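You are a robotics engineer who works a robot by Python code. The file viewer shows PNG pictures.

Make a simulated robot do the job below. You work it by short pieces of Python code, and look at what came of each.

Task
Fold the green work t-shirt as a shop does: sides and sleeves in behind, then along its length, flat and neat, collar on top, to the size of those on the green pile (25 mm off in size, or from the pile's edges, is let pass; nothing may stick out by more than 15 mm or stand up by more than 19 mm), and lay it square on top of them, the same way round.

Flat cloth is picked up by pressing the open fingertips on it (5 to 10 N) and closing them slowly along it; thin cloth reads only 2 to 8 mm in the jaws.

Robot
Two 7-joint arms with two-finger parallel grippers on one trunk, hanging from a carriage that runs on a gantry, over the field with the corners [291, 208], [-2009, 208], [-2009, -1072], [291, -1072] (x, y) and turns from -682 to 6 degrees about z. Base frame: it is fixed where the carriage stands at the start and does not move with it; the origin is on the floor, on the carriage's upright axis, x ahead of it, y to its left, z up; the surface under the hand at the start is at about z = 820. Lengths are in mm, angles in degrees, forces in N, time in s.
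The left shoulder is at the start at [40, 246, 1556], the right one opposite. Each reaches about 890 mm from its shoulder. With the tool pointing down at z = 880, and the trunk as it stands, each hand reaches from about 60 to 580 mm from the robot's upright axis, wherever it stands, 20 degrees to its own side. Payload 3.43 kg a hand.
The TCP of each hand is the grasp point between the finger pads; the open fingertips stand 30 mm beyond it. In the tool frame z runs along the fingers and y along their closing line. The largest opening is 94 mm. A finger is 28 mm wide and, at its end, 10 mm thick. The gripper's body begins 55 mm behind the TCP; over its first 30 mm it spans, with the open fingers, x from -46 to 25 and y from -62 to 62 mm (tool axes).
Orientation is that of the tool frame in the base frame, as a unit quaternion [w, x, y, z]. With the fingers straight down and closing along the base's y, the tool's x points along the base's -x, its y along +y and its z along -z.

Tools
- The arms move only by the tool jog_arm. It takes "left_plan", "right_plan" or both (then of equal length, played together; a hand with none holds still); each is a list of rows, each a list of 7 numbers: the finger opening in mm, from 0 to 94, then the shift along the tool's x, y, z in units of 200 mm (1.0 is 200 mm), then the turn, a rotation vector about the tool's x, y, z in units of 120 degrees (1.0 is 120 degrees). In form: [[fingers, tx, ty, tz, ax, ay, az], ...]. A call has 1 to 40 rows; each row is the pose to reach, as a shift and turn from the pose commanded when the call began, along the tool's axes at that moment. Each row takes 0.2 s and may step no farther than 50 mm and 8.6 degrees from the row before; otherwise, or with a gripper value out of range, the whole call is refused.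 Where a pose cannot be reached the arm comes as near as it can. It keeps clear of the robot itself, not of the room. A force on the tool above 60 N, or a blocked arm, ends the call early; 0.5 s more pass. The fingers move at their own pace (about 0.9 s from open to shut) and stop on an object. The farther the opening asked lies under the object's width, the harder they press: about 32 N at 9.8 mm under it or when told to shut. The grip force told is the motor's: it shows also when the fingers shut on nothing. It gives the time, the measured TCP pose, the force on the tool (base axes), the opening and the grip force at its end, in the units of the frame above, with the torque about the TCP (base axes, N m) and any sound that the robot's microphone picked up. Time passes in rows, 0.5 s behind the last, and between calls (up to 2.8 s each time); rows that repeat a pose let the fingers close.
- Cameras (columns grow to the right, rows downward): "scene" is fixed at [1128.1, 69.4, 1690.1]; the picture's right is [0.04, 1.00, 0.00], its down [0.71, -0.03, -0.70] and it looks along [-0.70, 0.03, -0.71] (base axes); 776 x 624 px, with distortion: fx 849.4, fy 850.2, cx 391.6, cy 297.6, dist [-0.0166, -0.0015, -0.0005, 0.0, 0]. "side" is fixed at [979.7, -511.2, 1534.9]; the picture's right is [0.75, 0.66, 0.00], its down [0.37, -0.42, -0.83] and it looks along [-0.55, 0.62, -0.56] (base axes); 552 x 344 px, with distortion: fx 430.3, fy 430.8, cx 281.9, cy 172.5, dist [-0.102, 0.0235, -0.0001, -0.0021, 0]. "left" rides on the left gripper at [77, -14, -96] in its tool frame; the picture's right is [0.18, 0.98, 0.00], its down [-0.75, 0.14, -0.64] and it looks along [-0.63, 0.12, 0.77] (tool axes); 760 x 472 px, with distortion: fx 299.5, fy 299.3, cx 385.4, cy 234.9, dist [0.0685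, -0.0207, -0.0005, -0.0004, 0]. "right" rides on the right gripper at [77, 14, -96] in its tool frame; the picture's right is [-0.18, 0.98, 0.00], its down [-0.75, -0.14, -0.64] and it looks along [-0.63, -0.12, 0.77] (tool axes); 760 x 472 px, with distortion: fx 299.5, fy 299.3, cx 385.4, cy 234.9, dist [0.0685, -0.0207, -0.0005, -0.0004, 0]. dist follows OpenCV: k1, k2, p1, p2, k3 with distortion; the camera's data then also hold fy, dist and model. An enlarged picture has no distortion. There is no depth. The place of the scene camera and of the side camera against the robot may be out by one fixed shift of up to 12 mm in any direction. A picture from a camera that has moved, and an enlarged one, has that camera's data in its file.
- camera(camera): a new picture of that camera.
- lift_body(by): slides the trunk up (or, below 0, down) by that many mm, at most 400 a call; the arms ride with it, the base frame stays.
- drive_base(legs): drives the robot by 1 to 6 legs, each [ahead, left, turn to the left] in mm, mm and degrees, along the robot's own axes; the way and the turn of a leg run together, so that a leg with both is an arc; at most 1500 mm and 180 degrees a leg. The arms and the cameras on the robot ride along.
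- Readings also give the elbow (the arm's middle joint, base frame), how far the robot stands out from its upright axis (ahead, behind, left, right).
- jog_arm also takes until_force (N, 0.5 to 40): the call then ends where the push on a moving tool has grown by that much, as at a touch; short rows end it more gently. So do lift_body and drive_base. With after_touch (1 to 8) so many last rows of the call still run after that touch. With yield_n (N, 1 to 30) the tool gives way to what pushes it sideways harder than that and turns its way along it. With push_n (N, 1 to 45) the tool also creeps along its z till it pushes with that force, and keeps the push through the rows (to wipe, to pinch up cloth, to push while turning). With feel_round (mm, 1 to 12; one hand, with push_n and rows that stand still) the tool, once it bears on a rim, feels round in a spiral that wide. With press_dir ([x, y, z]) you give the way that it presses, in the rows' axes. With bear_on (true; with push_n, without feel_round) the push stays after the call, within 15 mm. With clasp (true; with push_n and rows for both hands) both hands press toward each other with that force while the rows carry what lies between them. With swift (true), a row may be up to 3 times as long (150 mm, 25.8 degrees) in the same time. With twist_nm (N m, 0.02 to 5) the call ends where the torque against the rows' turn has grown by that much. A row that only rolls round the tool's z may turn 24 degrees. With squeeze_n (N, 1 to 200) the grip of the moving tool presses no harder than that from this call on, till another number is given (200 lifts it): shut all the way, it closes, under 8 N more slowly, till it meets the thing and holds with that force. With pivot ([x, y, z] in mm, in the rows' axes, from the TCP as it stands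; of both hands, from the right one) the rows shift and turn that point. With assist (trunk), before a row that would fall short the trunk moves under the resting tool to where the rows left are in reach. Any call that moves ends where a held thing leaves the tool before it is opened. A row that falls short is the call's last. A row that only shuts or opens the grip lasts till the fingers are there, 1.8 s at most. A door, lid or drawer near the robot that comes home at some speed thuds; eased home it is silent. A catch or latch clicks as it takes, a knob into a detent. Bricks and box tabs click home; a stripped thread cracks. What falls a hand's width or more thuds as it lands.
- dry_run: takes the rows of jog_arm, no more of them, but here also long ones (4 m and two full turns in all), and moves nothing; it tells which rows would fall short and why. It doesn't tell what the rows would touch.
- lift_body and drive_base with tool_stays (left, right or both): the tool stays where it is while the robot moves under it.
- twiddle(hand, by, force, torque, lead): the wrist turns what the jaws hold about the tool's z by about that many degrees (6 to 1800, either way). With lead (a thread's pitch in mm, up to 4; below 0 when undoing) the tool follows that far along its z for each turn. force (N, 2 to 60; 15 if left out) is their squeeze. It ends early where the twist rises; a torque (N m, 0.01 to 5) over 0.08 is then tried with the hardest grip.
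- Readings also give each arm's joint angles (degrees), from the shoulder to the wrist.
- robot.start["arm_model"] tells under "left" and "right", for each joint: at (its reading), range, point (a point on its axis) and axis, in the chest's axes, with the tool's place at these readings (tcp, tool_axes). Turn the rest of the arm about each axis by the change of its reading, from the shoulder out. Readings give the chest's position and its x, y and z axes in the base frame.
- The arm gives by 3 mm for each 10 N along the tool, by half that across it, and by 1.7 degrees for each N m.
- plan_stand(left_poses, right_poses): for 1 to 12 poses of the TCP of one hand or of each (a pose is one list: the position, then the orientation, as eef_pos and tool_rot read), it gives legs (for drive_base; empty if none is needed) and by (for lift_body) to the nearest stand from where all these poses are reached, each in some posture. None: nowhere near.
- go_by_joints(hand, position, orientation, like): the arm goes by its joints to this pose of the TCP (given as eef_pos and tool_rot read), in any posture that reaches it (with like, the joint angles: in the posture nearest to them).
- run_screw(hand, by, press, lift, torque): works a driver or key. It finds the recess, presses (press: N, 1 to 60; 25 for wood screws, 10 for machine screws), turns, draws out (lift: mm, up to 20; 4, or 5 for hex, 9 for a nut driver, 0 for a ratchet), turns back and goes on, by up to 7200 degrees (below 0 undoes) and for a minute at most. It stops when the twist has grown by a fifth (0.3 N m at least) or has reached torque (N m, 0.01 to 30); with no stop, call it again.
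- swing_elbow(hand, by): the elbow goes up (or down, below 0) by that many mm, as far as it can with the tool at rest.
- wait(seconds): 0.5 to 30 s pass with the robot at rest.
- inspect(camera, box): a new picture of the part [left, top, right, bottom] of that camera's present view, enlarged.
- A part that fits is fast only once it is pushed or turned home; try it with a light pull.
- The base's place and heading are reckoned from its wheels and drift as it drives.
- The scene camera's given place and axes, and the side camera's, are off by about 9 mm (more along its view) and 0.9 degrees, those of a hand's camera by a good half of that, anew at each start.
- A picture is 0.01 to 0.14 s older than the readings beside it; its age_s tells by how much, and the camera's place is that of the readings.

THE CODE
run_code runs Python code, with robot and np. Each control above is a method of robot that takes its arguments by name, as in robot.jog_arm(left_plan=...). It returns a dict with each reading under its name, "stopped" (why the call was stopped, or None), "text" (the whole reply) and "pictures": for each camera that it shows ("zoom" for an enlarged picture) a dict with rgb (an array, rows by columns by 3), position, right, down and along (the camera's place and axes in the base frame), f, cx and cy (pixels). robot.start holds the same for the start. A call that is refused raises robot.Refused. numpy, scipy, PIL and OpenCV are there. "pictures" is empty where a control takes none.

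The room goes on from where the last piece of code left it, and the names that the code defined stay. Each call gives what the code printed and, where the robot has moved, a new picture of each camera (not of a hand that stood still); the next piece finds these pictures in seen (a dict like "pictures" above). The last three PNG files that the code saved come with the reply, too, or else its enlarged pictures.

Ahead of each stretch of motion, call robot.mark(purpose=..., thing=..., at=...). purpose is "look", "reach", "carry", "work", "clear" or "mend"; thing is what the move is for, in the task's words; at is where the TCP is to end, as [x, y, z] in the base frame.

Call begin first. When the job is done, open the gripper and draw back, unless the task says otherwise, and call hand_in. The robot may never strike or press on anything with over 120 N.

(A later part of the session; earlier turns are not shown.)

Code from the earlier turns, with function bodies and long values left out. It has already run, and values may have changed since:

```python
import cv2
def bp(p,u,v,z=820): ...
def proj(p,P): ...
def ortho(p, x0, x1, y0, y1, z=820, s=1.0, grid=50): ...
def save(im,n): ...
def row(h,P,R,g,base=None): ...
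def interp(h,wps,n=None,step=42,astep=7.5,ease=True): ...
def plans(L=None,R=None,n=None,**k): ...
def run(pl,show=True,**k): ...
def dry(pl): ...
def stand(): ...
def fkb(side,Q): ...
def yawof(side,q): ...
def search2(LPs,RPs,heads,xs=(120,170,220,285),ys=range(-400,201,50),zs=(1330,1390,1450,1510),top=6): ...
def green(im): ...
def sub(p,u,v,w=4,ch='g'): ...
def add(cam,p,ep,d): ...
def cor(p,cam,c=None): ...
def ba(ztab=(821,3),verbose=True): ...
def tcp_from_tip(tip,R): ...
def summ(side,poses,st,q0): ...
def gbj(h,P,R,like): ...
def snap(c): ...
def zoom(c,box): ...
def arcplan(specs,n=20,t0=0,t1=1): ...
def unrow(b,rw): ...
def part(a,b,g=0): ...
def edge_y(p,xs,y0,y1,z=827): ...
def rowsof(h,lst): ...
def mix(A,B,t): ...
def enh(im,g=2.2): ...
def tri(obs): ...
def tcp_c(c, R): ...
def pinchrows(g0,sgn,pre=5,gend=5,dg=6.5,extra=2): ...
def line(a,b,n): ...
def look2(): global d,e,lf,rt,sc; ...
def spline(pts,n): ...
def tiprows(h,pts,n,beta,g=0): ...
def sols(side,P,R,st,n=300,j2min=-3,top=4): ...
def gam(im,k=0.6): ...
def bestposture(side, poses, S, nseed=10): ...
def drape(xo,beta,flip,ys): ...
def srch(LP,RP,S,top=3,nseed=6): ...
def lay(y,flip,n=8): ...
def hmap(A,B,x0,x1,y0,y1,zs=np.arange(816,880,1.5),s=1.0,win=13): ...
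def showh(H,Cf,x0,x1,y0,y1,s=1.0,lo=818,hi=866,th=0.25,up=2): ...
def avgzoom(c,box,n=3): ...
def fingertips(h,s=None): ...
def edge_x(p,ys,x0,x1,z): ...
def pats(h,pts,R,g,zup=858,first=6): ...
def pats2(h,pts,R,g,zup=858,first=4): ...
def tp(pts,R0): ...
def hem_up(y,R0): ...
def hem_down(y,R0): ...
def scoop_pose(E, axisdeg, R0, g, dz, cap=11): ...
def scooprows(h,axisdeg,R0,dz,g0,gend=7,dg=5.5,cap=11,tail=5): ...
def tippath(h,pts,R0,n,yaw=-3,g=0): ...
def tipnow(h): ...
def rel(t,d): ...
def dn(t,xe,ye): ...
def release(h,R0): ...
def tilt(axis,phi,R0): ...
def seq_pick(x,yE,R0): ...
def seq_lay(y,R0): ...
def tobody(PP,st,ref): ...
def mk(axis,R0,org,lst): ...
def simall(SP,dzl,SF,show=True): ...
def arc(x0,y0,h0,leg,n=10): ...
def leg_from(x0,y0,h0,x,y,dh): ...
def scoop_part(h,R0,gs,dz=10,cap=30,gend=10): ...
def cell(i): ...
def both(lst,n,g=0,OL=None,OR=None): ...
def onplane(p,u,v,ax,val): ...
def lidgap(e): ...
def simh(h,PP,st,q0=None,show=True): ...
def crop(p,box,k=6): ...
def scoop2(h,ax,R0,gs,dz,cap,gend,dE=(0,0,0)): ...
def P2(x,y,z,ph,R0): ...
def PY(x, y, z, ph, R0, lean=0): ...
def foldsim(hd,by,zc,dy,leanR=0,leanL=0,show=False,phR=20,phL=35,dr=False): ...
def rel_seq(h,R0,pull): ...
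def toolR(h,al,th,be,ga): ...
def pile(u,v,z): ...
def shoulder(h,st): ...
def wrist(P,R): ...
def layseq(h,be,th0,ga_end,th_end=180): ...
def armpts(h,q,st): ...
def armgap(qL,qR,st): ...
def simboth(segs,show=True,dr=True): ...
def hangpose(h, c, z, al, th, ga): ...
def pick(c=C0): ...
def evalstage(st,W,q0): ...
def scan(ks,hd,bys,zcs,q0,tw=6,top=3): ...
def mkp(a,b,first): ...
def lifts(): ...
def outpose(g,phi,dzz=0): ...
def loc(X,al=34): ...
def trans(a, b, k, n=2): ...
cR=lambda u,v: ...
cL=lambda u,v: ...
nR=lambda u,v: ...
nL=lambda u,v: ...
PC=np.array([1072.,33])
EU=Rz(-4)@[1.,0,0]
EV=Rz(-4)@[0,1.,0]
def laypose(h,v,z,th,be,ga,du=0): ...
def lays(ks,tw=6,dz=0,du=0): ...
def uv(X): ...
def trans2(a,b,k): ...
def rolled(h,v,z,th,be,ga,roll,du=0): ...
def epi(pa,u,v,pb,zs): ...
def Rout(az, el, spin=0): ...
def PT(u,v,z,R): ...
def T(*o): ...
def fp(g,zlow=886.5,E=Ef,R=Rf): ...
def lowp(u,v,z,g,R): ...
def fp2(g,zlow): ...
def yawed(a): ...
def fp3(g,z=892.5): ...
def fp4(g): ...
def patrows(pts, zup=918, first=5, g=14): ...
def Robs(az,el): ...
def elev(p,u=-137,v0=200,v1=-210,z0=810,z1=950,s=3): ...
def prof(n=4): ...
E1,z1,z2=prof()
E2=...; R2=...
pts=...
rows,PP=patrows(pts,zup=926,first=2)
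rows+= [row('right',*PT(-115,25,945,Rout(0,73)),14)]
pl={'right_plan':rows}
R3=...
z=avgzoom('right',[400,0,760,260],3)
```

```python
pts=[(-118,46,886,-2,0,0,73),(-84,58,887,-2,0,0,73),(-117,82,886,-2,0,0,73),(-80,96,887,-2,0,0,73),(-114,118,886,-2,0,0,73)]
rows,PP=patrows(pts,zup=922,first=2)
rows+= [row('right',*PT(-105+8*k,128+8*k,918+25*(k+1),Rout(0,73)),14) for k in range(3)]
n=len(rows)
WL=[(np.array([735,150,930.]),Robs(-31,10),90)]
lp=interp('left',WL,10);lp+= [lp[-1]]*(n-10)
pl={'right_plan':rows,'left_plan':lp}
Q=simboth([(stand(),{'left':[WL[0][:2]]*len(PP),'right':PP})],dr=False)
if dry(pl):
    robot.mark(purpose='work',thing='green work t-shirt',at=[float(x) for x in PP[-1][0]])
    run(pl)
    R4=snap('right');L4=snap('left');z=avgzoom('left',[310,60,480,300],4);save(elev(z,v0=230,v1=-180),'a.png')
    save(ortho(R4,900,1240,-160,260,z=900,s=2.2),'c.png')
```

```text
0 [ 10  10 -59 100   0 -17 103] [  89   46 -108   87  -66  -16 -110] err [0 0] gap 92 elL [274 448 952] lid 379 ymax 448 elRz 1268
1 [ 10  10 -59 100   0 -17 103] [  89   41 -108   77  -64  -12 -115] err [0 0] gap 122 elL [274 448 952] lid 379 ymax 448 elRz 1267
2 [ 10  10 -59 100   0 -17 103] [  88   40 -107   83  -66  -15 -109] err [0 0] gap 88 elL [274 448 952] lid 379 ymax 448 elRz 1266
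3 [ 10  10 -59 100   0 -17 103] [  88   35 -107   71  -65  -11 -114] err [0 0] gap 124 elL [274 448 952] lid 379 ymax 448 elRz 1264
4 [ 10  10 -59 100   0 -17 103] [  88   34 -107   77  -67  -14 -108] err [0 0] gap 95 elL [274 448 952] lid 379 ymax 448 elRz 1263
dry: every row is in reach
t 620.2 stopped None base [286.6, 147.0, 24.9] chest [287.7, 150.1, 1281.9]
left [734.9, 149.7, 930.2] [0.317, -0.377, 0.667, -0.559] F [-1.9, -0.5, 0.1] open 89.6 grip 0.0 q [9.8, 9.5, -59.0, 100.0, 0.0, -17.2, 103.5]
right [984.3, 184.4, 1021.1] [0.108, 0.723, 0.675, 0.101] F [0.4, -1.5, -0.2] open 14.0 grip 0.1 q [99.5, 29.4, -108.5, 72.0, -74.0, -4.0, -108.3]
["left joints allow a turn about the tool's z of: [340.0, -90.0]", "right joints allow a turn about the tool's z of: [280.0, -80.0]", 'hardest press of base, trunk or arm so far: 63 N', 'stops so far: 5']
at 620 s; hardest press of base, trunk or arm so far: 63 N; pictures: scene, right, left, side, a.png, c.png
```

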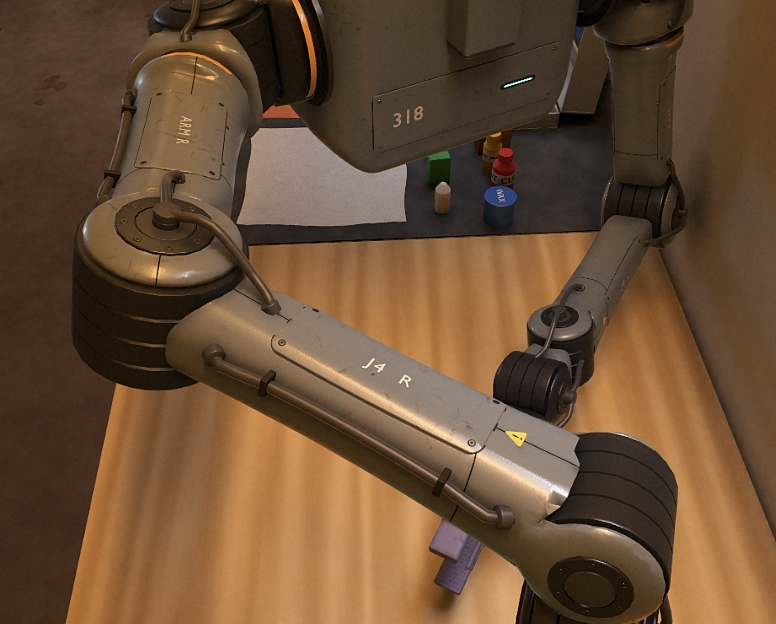

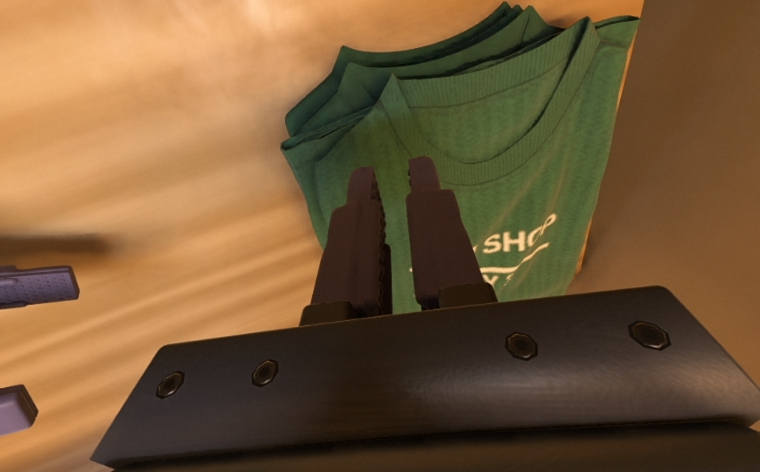

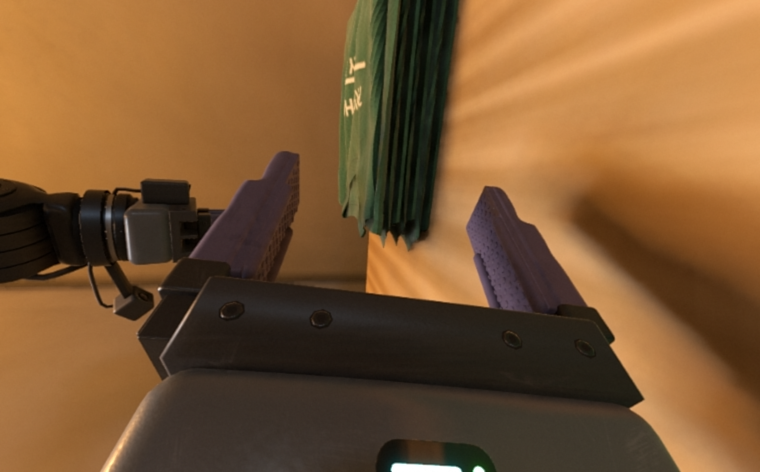

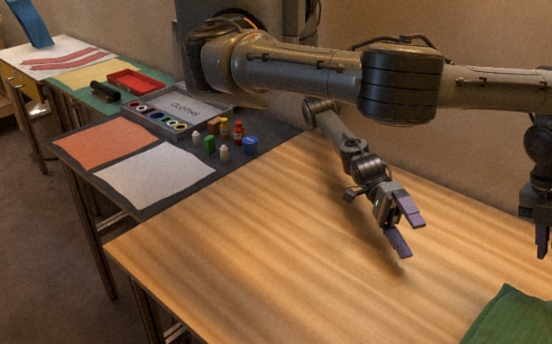

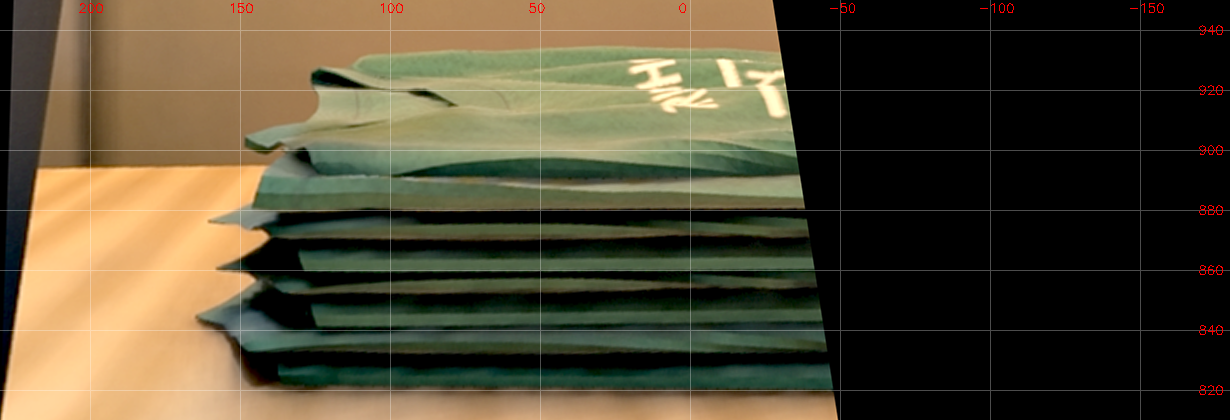

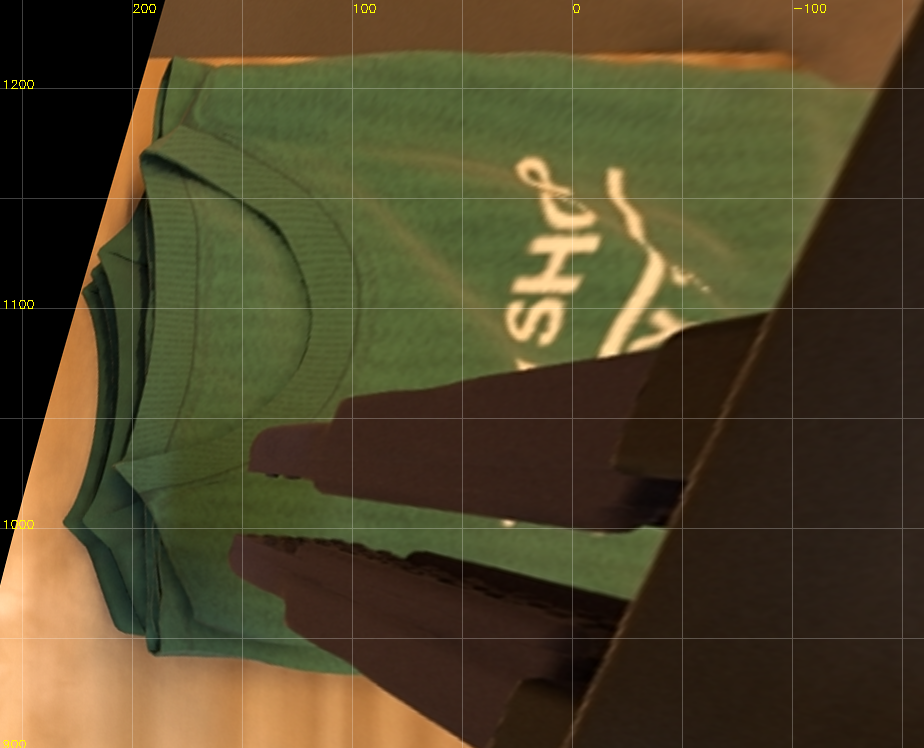

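```python
H,Cf=hmap(R3,R4,940,1240,-150,130,zs=np.arange(875,930,1.),win=11);save(showh(H,Cf,940,1240,-150,130,lo=885,hi=920,up=3),'b.png')
z=avgzoom('right',[260,0,660,250],3);save(gam(z['rgb']),'a.png')
print(R3['position'],R4['position'],L4['position'])
```

```text
[ 937.9  140.6 1062.6] [ 972.7  258.8 1110.3] [608.4 132.4 964.7]
at 620 s; hardest press of base, trunk or arm so far: 63 N; pictures: b.png, a.png
```

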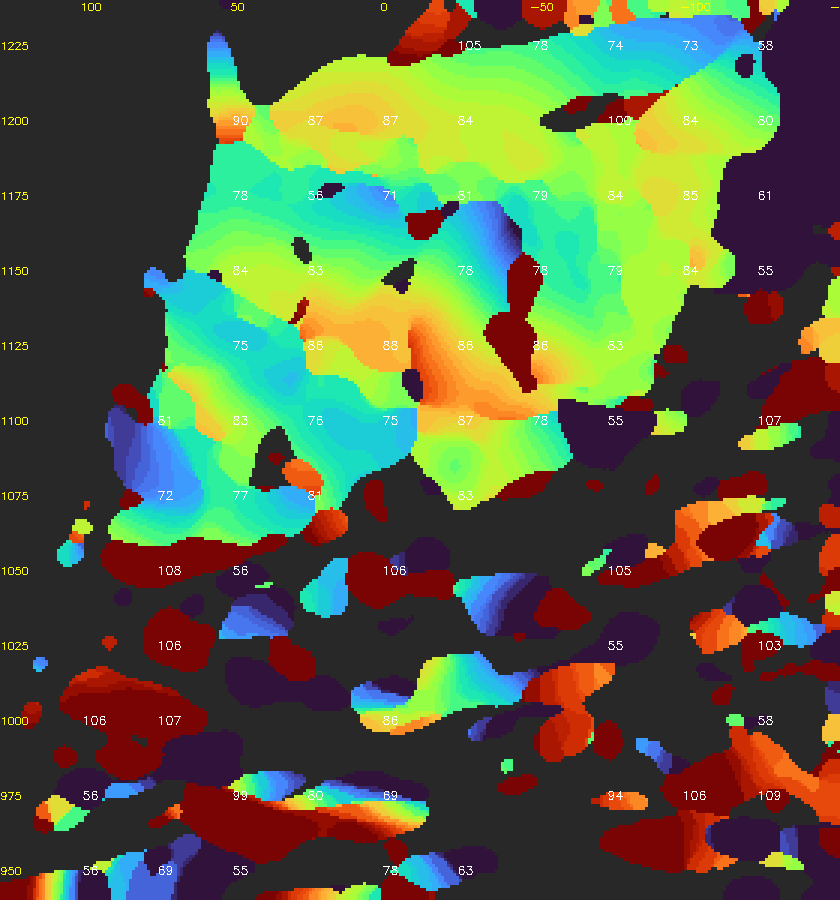

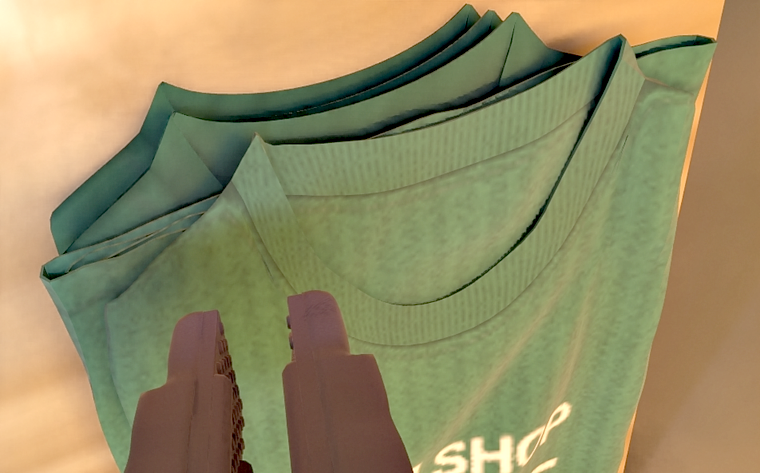

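```python
ZR4=z
for n,(a,b,zz) in dict(hemN=(42,272,886),shN=(107,305,896),neckN=(257,133,897),neckF=(622,36,900),shF=(697,97,904),hemF=(714,39,888),pneckN=(176,113,872),pneckF=(515,13,872),p1neckN=(163,83,835),p1shN=(51,215,832),edgeN=(104,468,886),frontN=(131,430,897)).items():
    print(n,uv(bp(ZR4,a,b,zz)))
def orthouv(p,z,s=2.2,u0=-175,u1=175,v0=-205,v1=215):
    us=np.arange(u1,u0,-1/s);vs=np.arange(v1,v0,-1/s);U,V=np.meshgrid(us,vs,indexing='ij')
    X=np.array([*PC,z])+U.reshape(-1,1)*EU+V.reshape(-1,1)*EV;q=proj(p,X).astype(np.float32)
    im=cv2.remap(np.ascontiguousarray(gam(p['rgb'])),q[:,0].reshape(U.shape),q[:,1].reshape(U.shape),cv2.INTER_CUBIC);ov=im.copy()
    for u in range(-150,u1,50):cv2.line(ov,(0,int((u1-u)*s)),(im.shape[1],int((u1-u)*s)),(255,255,255),1)
    for v in range(-200,v1,50):cv2.line(ov,(int((v1-v)*s),0),(int((v1-v)*s),im.shape[0]),(255,255,255),1)
    im=cv2.addWeighted(ov,.3,im,.7,0)
    for u in range(-150,u1,50):cv2.putText(im,str(u),(2,int((u1-u)*s)+4),0,.42,(255,0,0),1)
    for v in range(-200,v1,50):cv2.putText(im,str(v),(int((v1-v)*s)-12,12),0,.42,(255,0,0),1)
    return im
save(orthouv(ZR4,892,s=2.8),'a.png');save(orthouv(R2,892,s=2.5),'b.png');save(orthouv(R3,892,s=2.5),'c.png')
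```

```text
hemN [-141.  144.  886.]
shN [-123.  128.  896.]
neckN [-54. 171. 897.]
neckF [ 87. 169. 900.]
shF [125. 141. 904.]
hemF [144. 156. 888.]
pneckN [-76. 179. 872.]
pneckF [ 62. 181. 872.]
p1neckN [-72. 185. 835.]
p1shN [-134.  148.  832.]
edgeN [-151.   48.  886.]
frontN [-132.   71.  897.]
at 620 s; hardest press of base, trunk or arm so far: 63 N; pictures: a.png, b.png, c.png
```

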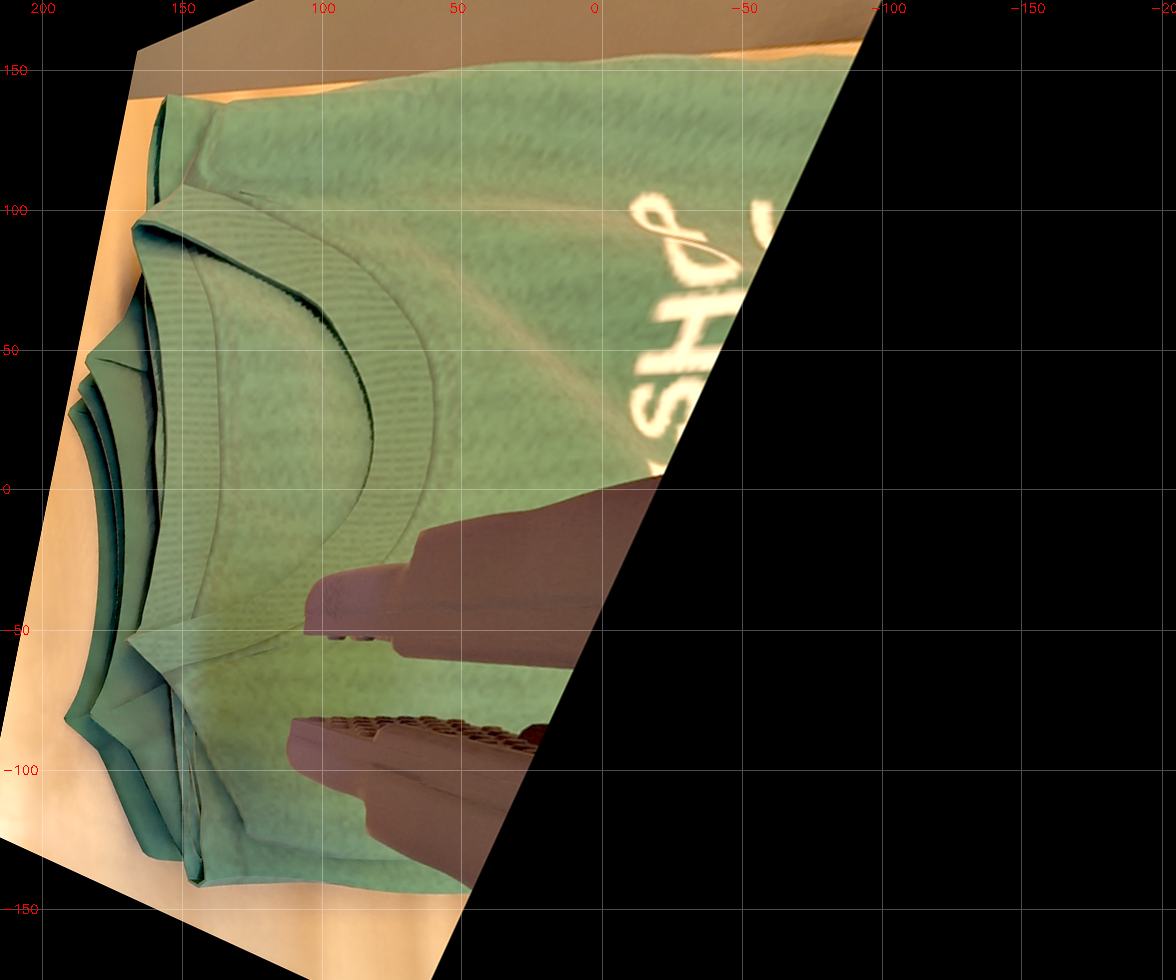

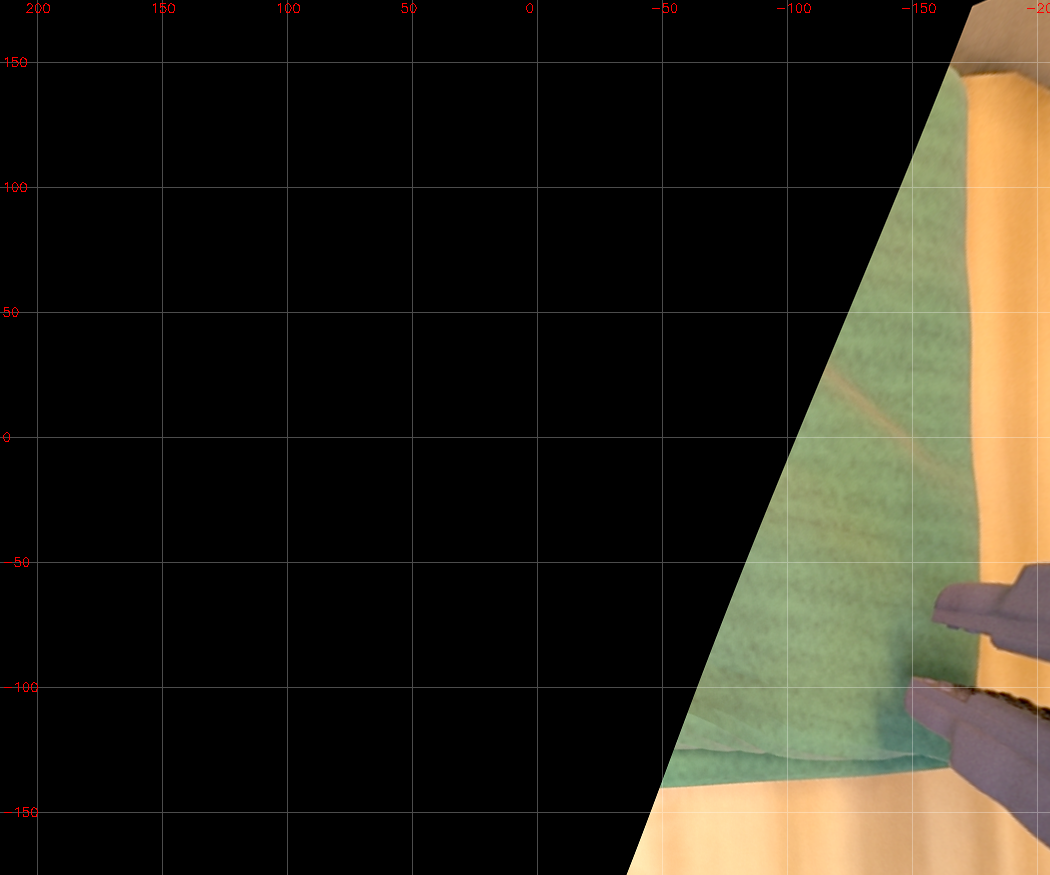

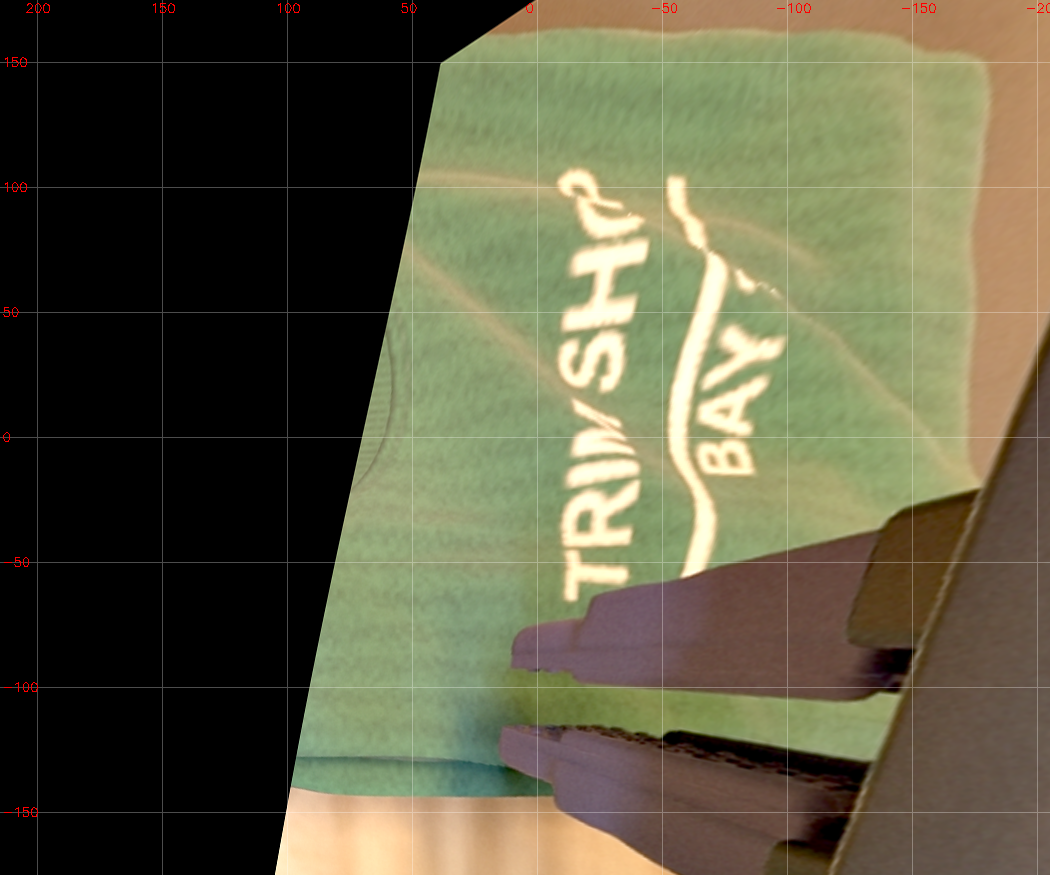

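```python
def strokerows(pts,zup=918,first=3,g=14,end=None):
    def ps(u,v,z,az,el):
        R=Rout(az,el);return PT(u,v,z+(g/2+6)*abs(np.cos(np.radians(el))),R)
    u,v,z,du,dv,az,el=pts[0];out=interp('right',[(*ps(u,v,zup,az,el),g)],first)
    for k,(u,v,z,du,dv,az,el) in enumerate(pts):
        if k:out.append(row('right',*ps(u,v,zup,az,el),g))
        out+=[row('right',*ps(u+du*f,v+dv*f,zz,az,el),g) for zz,f in((z+9,0),(z,0),(z,.25),(z,.5),(z,.75),(z,1),(z+8,1),(zup-2,1))]
    if end is not None:
        u,v,z,az,el=end;P0,R0_=ps(pts[-1][0]+du,pts[-1][1]+dv,zup-2,az,el);P1,R1_=ps(*end);n=int(np.ceil(np.linalg.norm(P1-P0)/40))
        out+=[row('right',P0+(P1-P0)*(i+1)/n,R1_,g) for i in range(n)]
    return out,ps(pts[-1][0]+du,pts[-1][1]+dv,pts[-1][2],az,el)[0]
rows,Pe=strokerows([(-86,104,890,-10,5,0,78),(-88,52,891,-10,2,0,78)],end=(-75,100,975,0,78))
pl={'right_plan':rows}
if dry(pl):
    robot.mark(purpose='work',thing='green work t-shirt',at=[float(x) for x in Pe])
    run(pl)
    R5=snap('right');z=avgzoom('left',[310,60,480,300],4);E5=elev(z,v0=230,v1=-180);save(E5,'a.png')
    save(orthouv(R5,892,s=2.5),'c.png')
```

```text
dry: every row is in reach
Traceback (most recent call last):
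  File "code285", line 17, in <module>
    run(pl)
    ~~~^^^^
  File "code8", line 21, in run
    r=robot.jog_arm(**pl,**k)
Refused: row 12 steps farther than a row can; nothing moved
at 620 s; hardest press of base, trunk or arm so far: 63 N; pictures: scene, side
```

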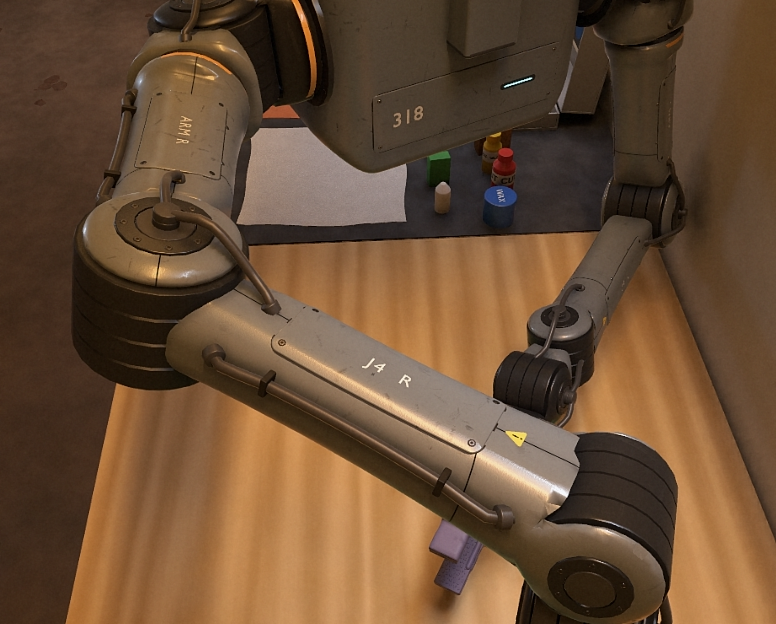

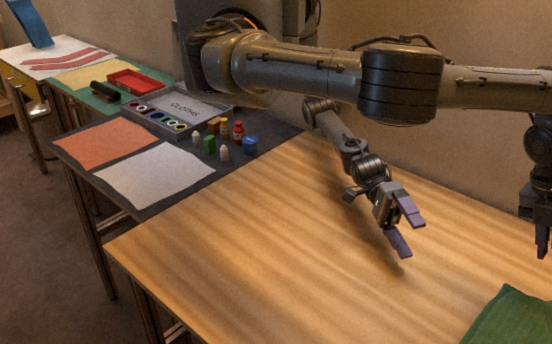

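```python
def split(rows,mx=46):
    out=[];prev=np.array([rows[0][0],0,0,0,0,0,0.])
    for r_ in rows:
        r_=np.array(r_,float);n=max(1,int(np.ceil(np.linalg.norm(r_[1:4]-prev[1:4])*200/mx)))
        out+=[(prev+(r_-prev)*(i+1)/n).tolist() for i in range(n)];prev=r_
    return out
rows,Pe=strokerows([(-86,104,890,-10,5,0,78),(-88,52,891,-10,2,0,78)],end=(-75,100,975,0,78))
pl={'right_plan':split(rows)}
if dry(pl):
    robot.mark(purpose='work',thing='green work t-shirt',at=[float(x) for x in Pe])
    run(pl)
    R5=snap('right');z=avgzoom('left',[310,60,480,300],4);E5=elev(z,v0=230,v1=-180);save(E5,'a.png')
    save(orthouv(R5,892,s=2.5),'c.png')
```

```text
dry: every row is in reach
t 625.2 stopped None base [286.5, 147.0, 24.9] chest [287.7, 149.9, 1282.1]
left [734.9, 149.3, 930.1] [0.317, -0.377, 0.667, -0.559] F [-2.8, -0.4, 1.4] open 89.6 grip 0.1 q [9.8, 9.5, -59.0, 99.9, 0.0, -17.2, 103.5]
right [997.9, 138.4, 1007.4] [0.076, 0.727, 0.679, 0.068] F [-0.4, -2.0, 0.1] open 14.0 grip 0.2 q [100.7, 32.5, -114.0, 68.9, -71.5, 4.2, -114.0]
["right joints allow a turn about the tool's z of: [290.0, -70.0]", 'hardest press of base, trunk or arm so far: 63 N', 'stops so far: 5']
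at 625 s; hardest press of base, trunk or arm so far: 63 N; pictures: scene, right, side, a.png, c.png
```

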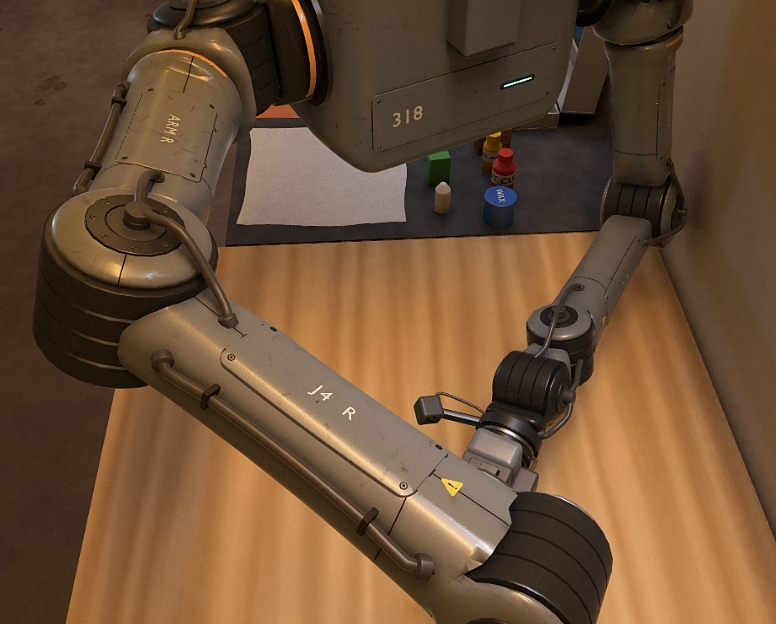

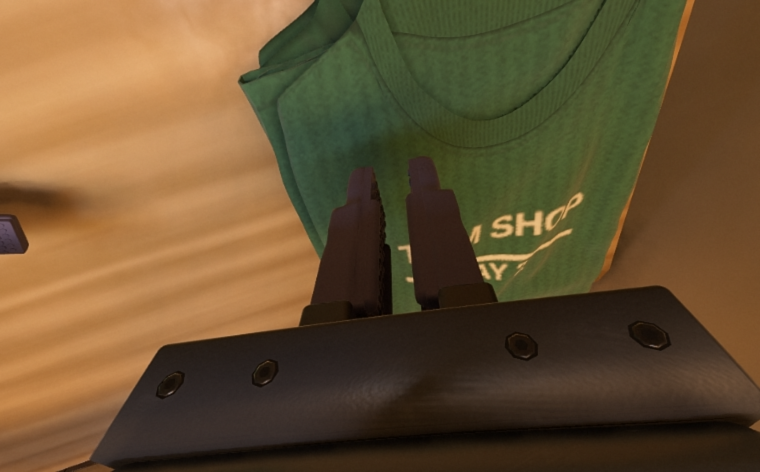

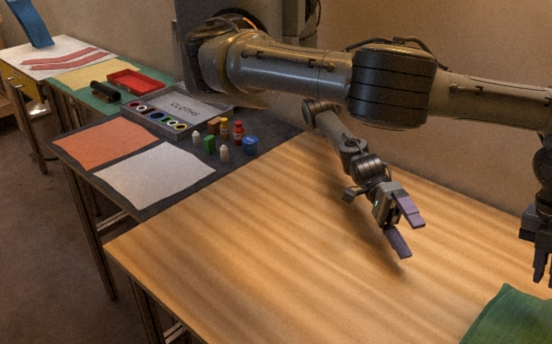

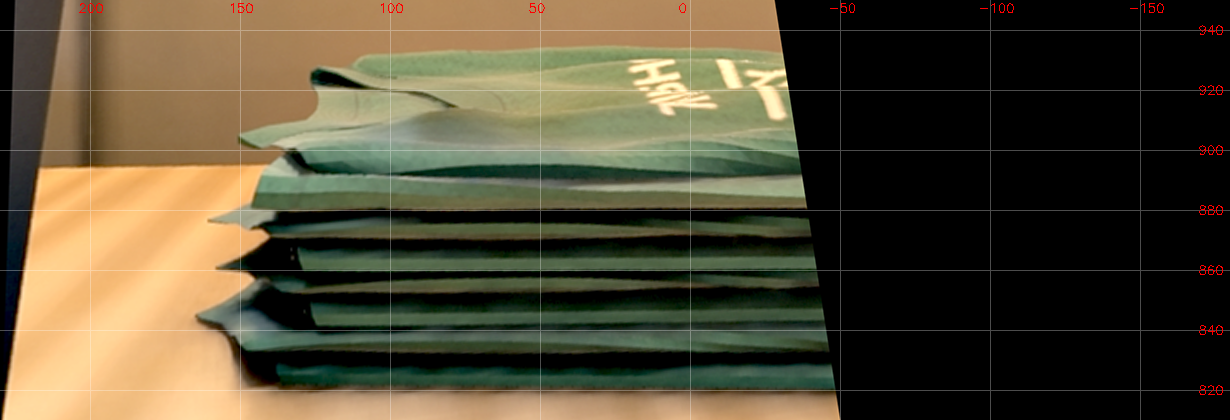

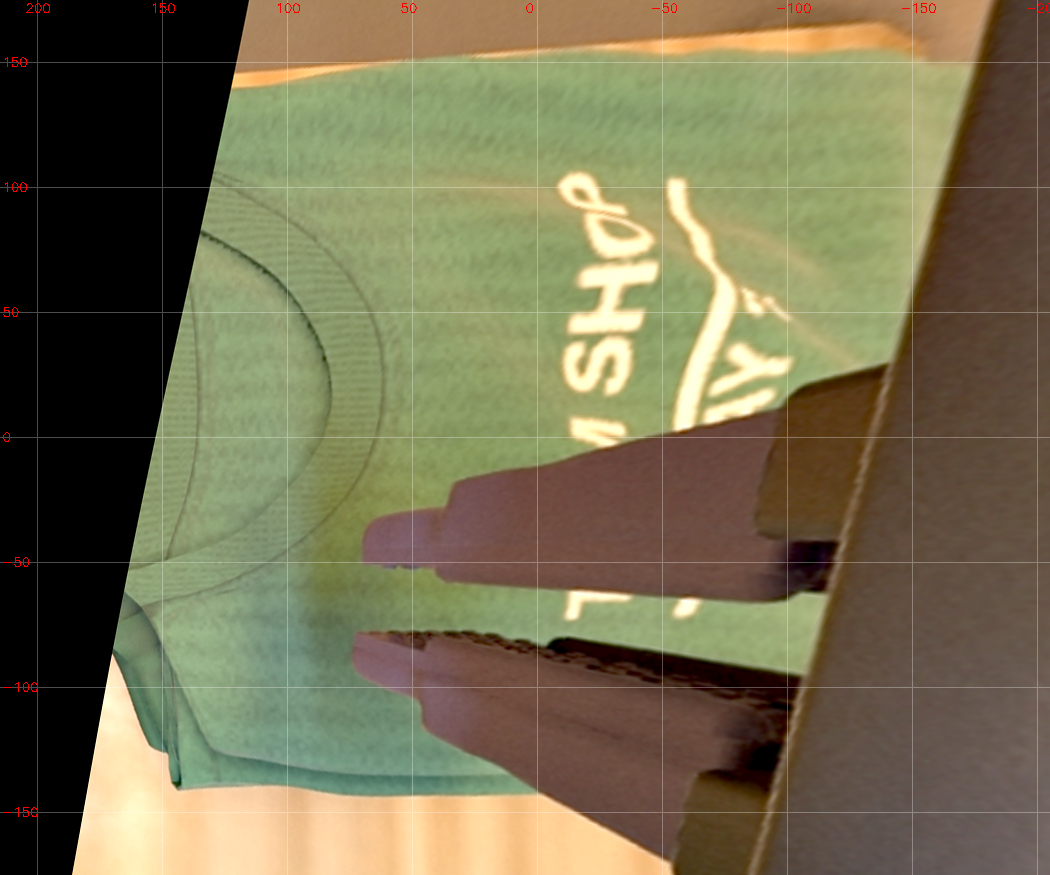

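```python
rows,Pe=strokerows([(-92,110,889,-9,7,0,78),(-88,4,890,-11,3,0,78),(-88,-44,890,-12,4,0,78),(-88,-92,890,-10,3,0,78)],first=2)
pl={'right_plan':split(rows)}
print(len(pl['right_plan']))
```

```text
41
at 625 s; hardest press of base, trunk or arm so far: 63 N; pictures: none, as the robot has not moved
```

```python
rows,Pe=strokerows([(-92,110,889,-9,7,0,78),(-88,4,890,-11,3,0,78)],first=2)
pl={'right_plan':split(rows)}
if dry(pl):
    robot.mark(purpose='work',thing='green work t-shirt',at=[float(x) for x in Pe])
    r=run(pl,False)
    if not r['stopped']:
        rows,Pe=strokerows([(-88,-44,890,-12,4,0,78),(-88,-92,890,-10,3,0,78)],first=2,end=(-60,-40,985,0,78))
        pl={'right_plan':split(rows)}
        if dry(pl):
            robot.mark(purpose='work',thing='green work t-shirt',at=[float(x) for x in Pe])
            run(pl)
    R6=snap('right');z=avgzoom('left',[310,0,480,260],4);E6=elev(z,v0=230,v1=-180);save(E6,'a.png')
    save(orthouv(R6,892,s=2.5),'c.png')
```

```text
dry: every row is in reach
["right joints allow a turn about the tool's z of: [290.0, -70.0]", 'hardest press of base, trunk or arm so far: 63 N', 'stops so far: 5']
dry: every row is in reach
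t 634.9 stopped None base [286.6, 147.0, 24.9] chest [287.8, 150.1, 1281.9]
left [735.0, 149.6, 930.3] [0.317, -0.377, 0.667, -0.559] F [-2.8, -0.3, 0.4] open 89.6 grip 0.0 q [9.8, 9.5, -59.0, 100.0, 0.0, -17.3, 103.5]
right [1003.4, -2.2, 1017.7] [0.076, 0.727, 0.678, 0.073] F [0.1, -0.7, 0.8] open 14.0 grip 0.1 q [104.7, 52.3, -114.8, 79.0, -71.8, 1.4, -124.3]
["right joints allow a turn about the tool's z of: [300.0, -50.0]", 'hardest press of base, trunk or arm so far: 63 N', 'stops so far: 5']
at 635 s; hardest press of base, trunk or arm so far: 63 N; pictures: scene, right, side, a.png, c.png
```

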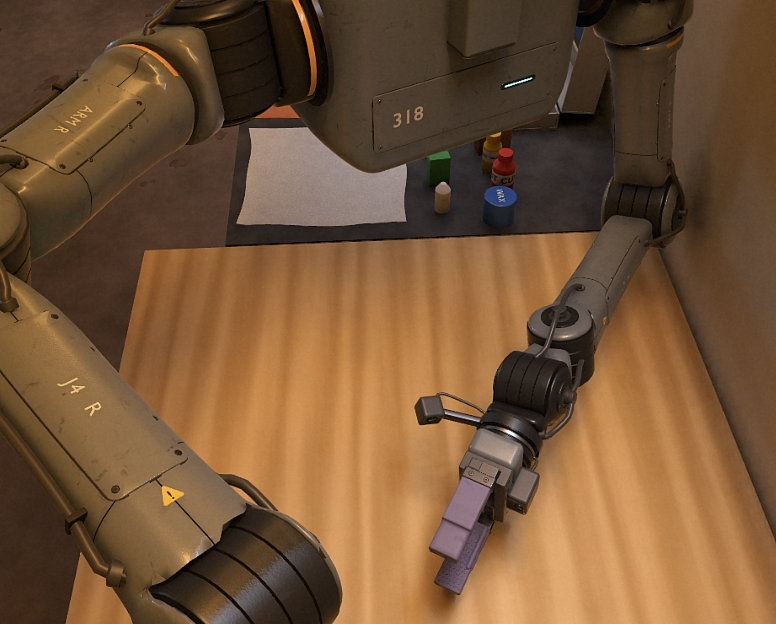

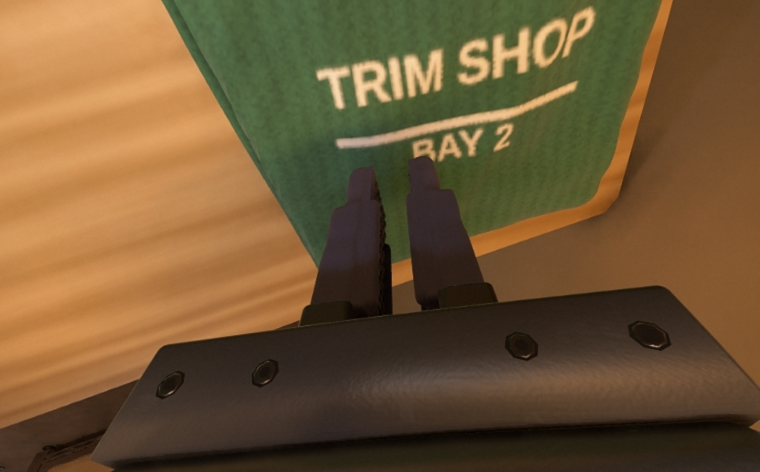

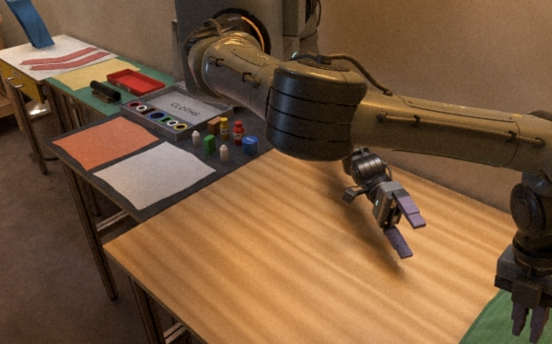

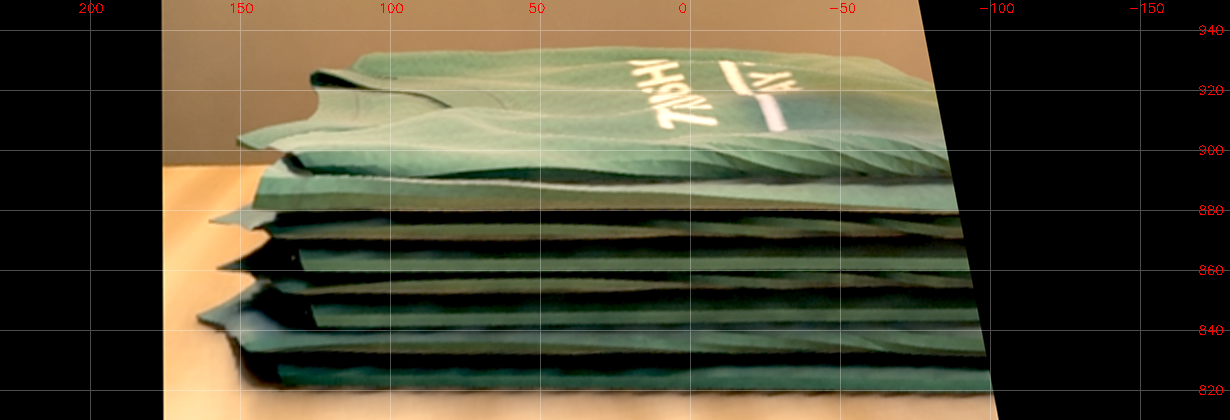

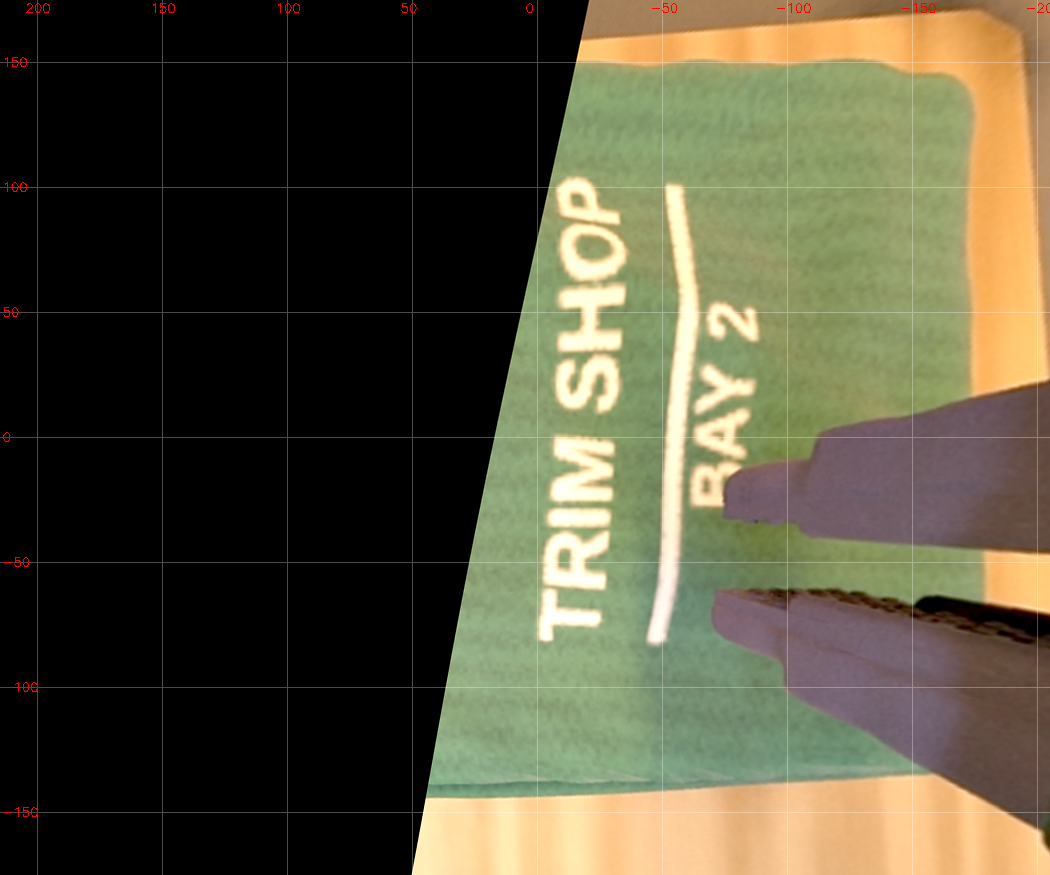

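```python
H,Cf=hmap(R5,R6,1040,1240,-160,60,zs=np.arange(875,930,1.),win=11);save(showh(H,Cf,1040,1240,-160,60,lo=885,hi=920,up=4),'b.png')
z=avgzoom('left',[320,0,400,130],5);save(np.ascontiguousarray(np.rot90(gam(z['rgb']),-1)),'a.png')
zs_=avgzoom('side',[430,250,552,344],4);save(gam(zs_['rgb']),'c.png')
```

```text
at 635 s; hardest press of base, trunk or arm so far: 63 N; pictures: b.png, a.png, c.png
```

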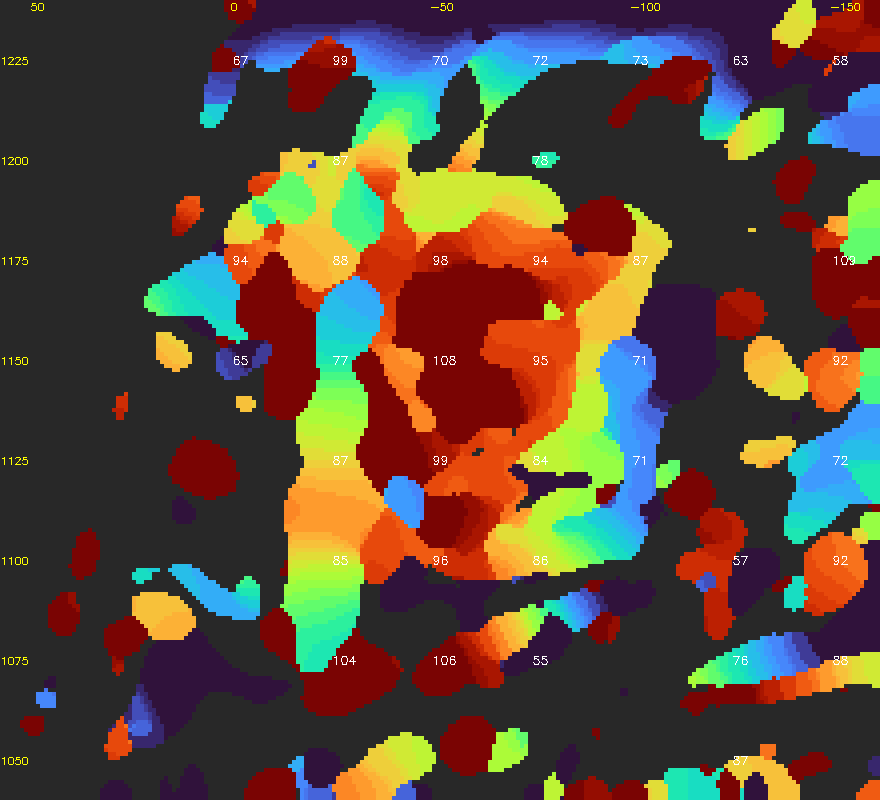

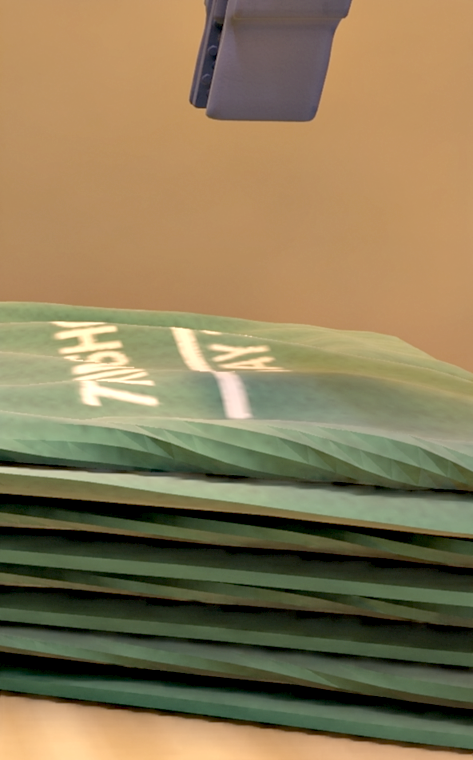

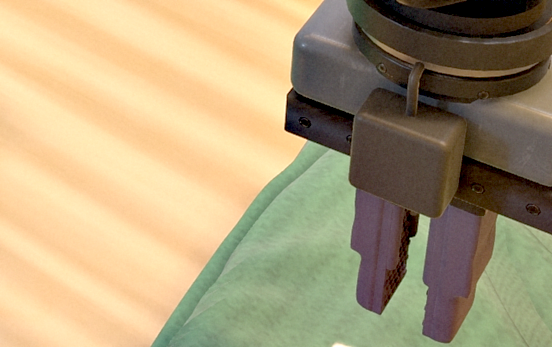

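```python
W=[(*PT(-25,55,1035,Rout(0,76)),30)]
pl=plans(None,W)
if dry(pl):
    robot.mark(purpose='clear',thing='green work t-shirt',at=[float(x) for x in W[0][0]])
    run(pl)
    R7=snap('right')
    H,Cf=hmap(R6,R7,910,1240,-170,90,zs=np.arange(875,930,1.),win=11);save(showh(H,Cf,910,1240,-170,90,lo=885,hi=920,up=3),'b.png')
    save(orthouv(R7,898,s=2.5),'c.png')
```

```text
dry: every row is in reach
t 636.3 stopped None base [286.5, 147.0, 24.9] chest [287.6, 149.9, 1281.9]
left [734.8, 149.4, 930.2] [0.317, -0.377, 0.667, -0.559] F [-2.3, -0.9, 1.5] open 89.6 grip 0.0 q [9.8, 9.5, -59.0, 100.0, 0.0, -17.3, 103.5]
right [1043.3, 90.6, 1063.1] [0.089, 0.726, 0.677, 0.082] F [-0.8, -2.0, -0.8] open 30.1 grip 0.0 q [104.7, 34.9, -113.3, 61.1, -74.8, 6.2, -124.4]
["right joints allow a turn about the tool's z of: [300.0, -60.0]", 'hardest press of base, trunk or arm so far: 63 N', 'stops so far: 5']
at 636 s; hardest press of base, trunk or arm so far: 63 N; pictures: scene, right, side, b.png, c.png
```

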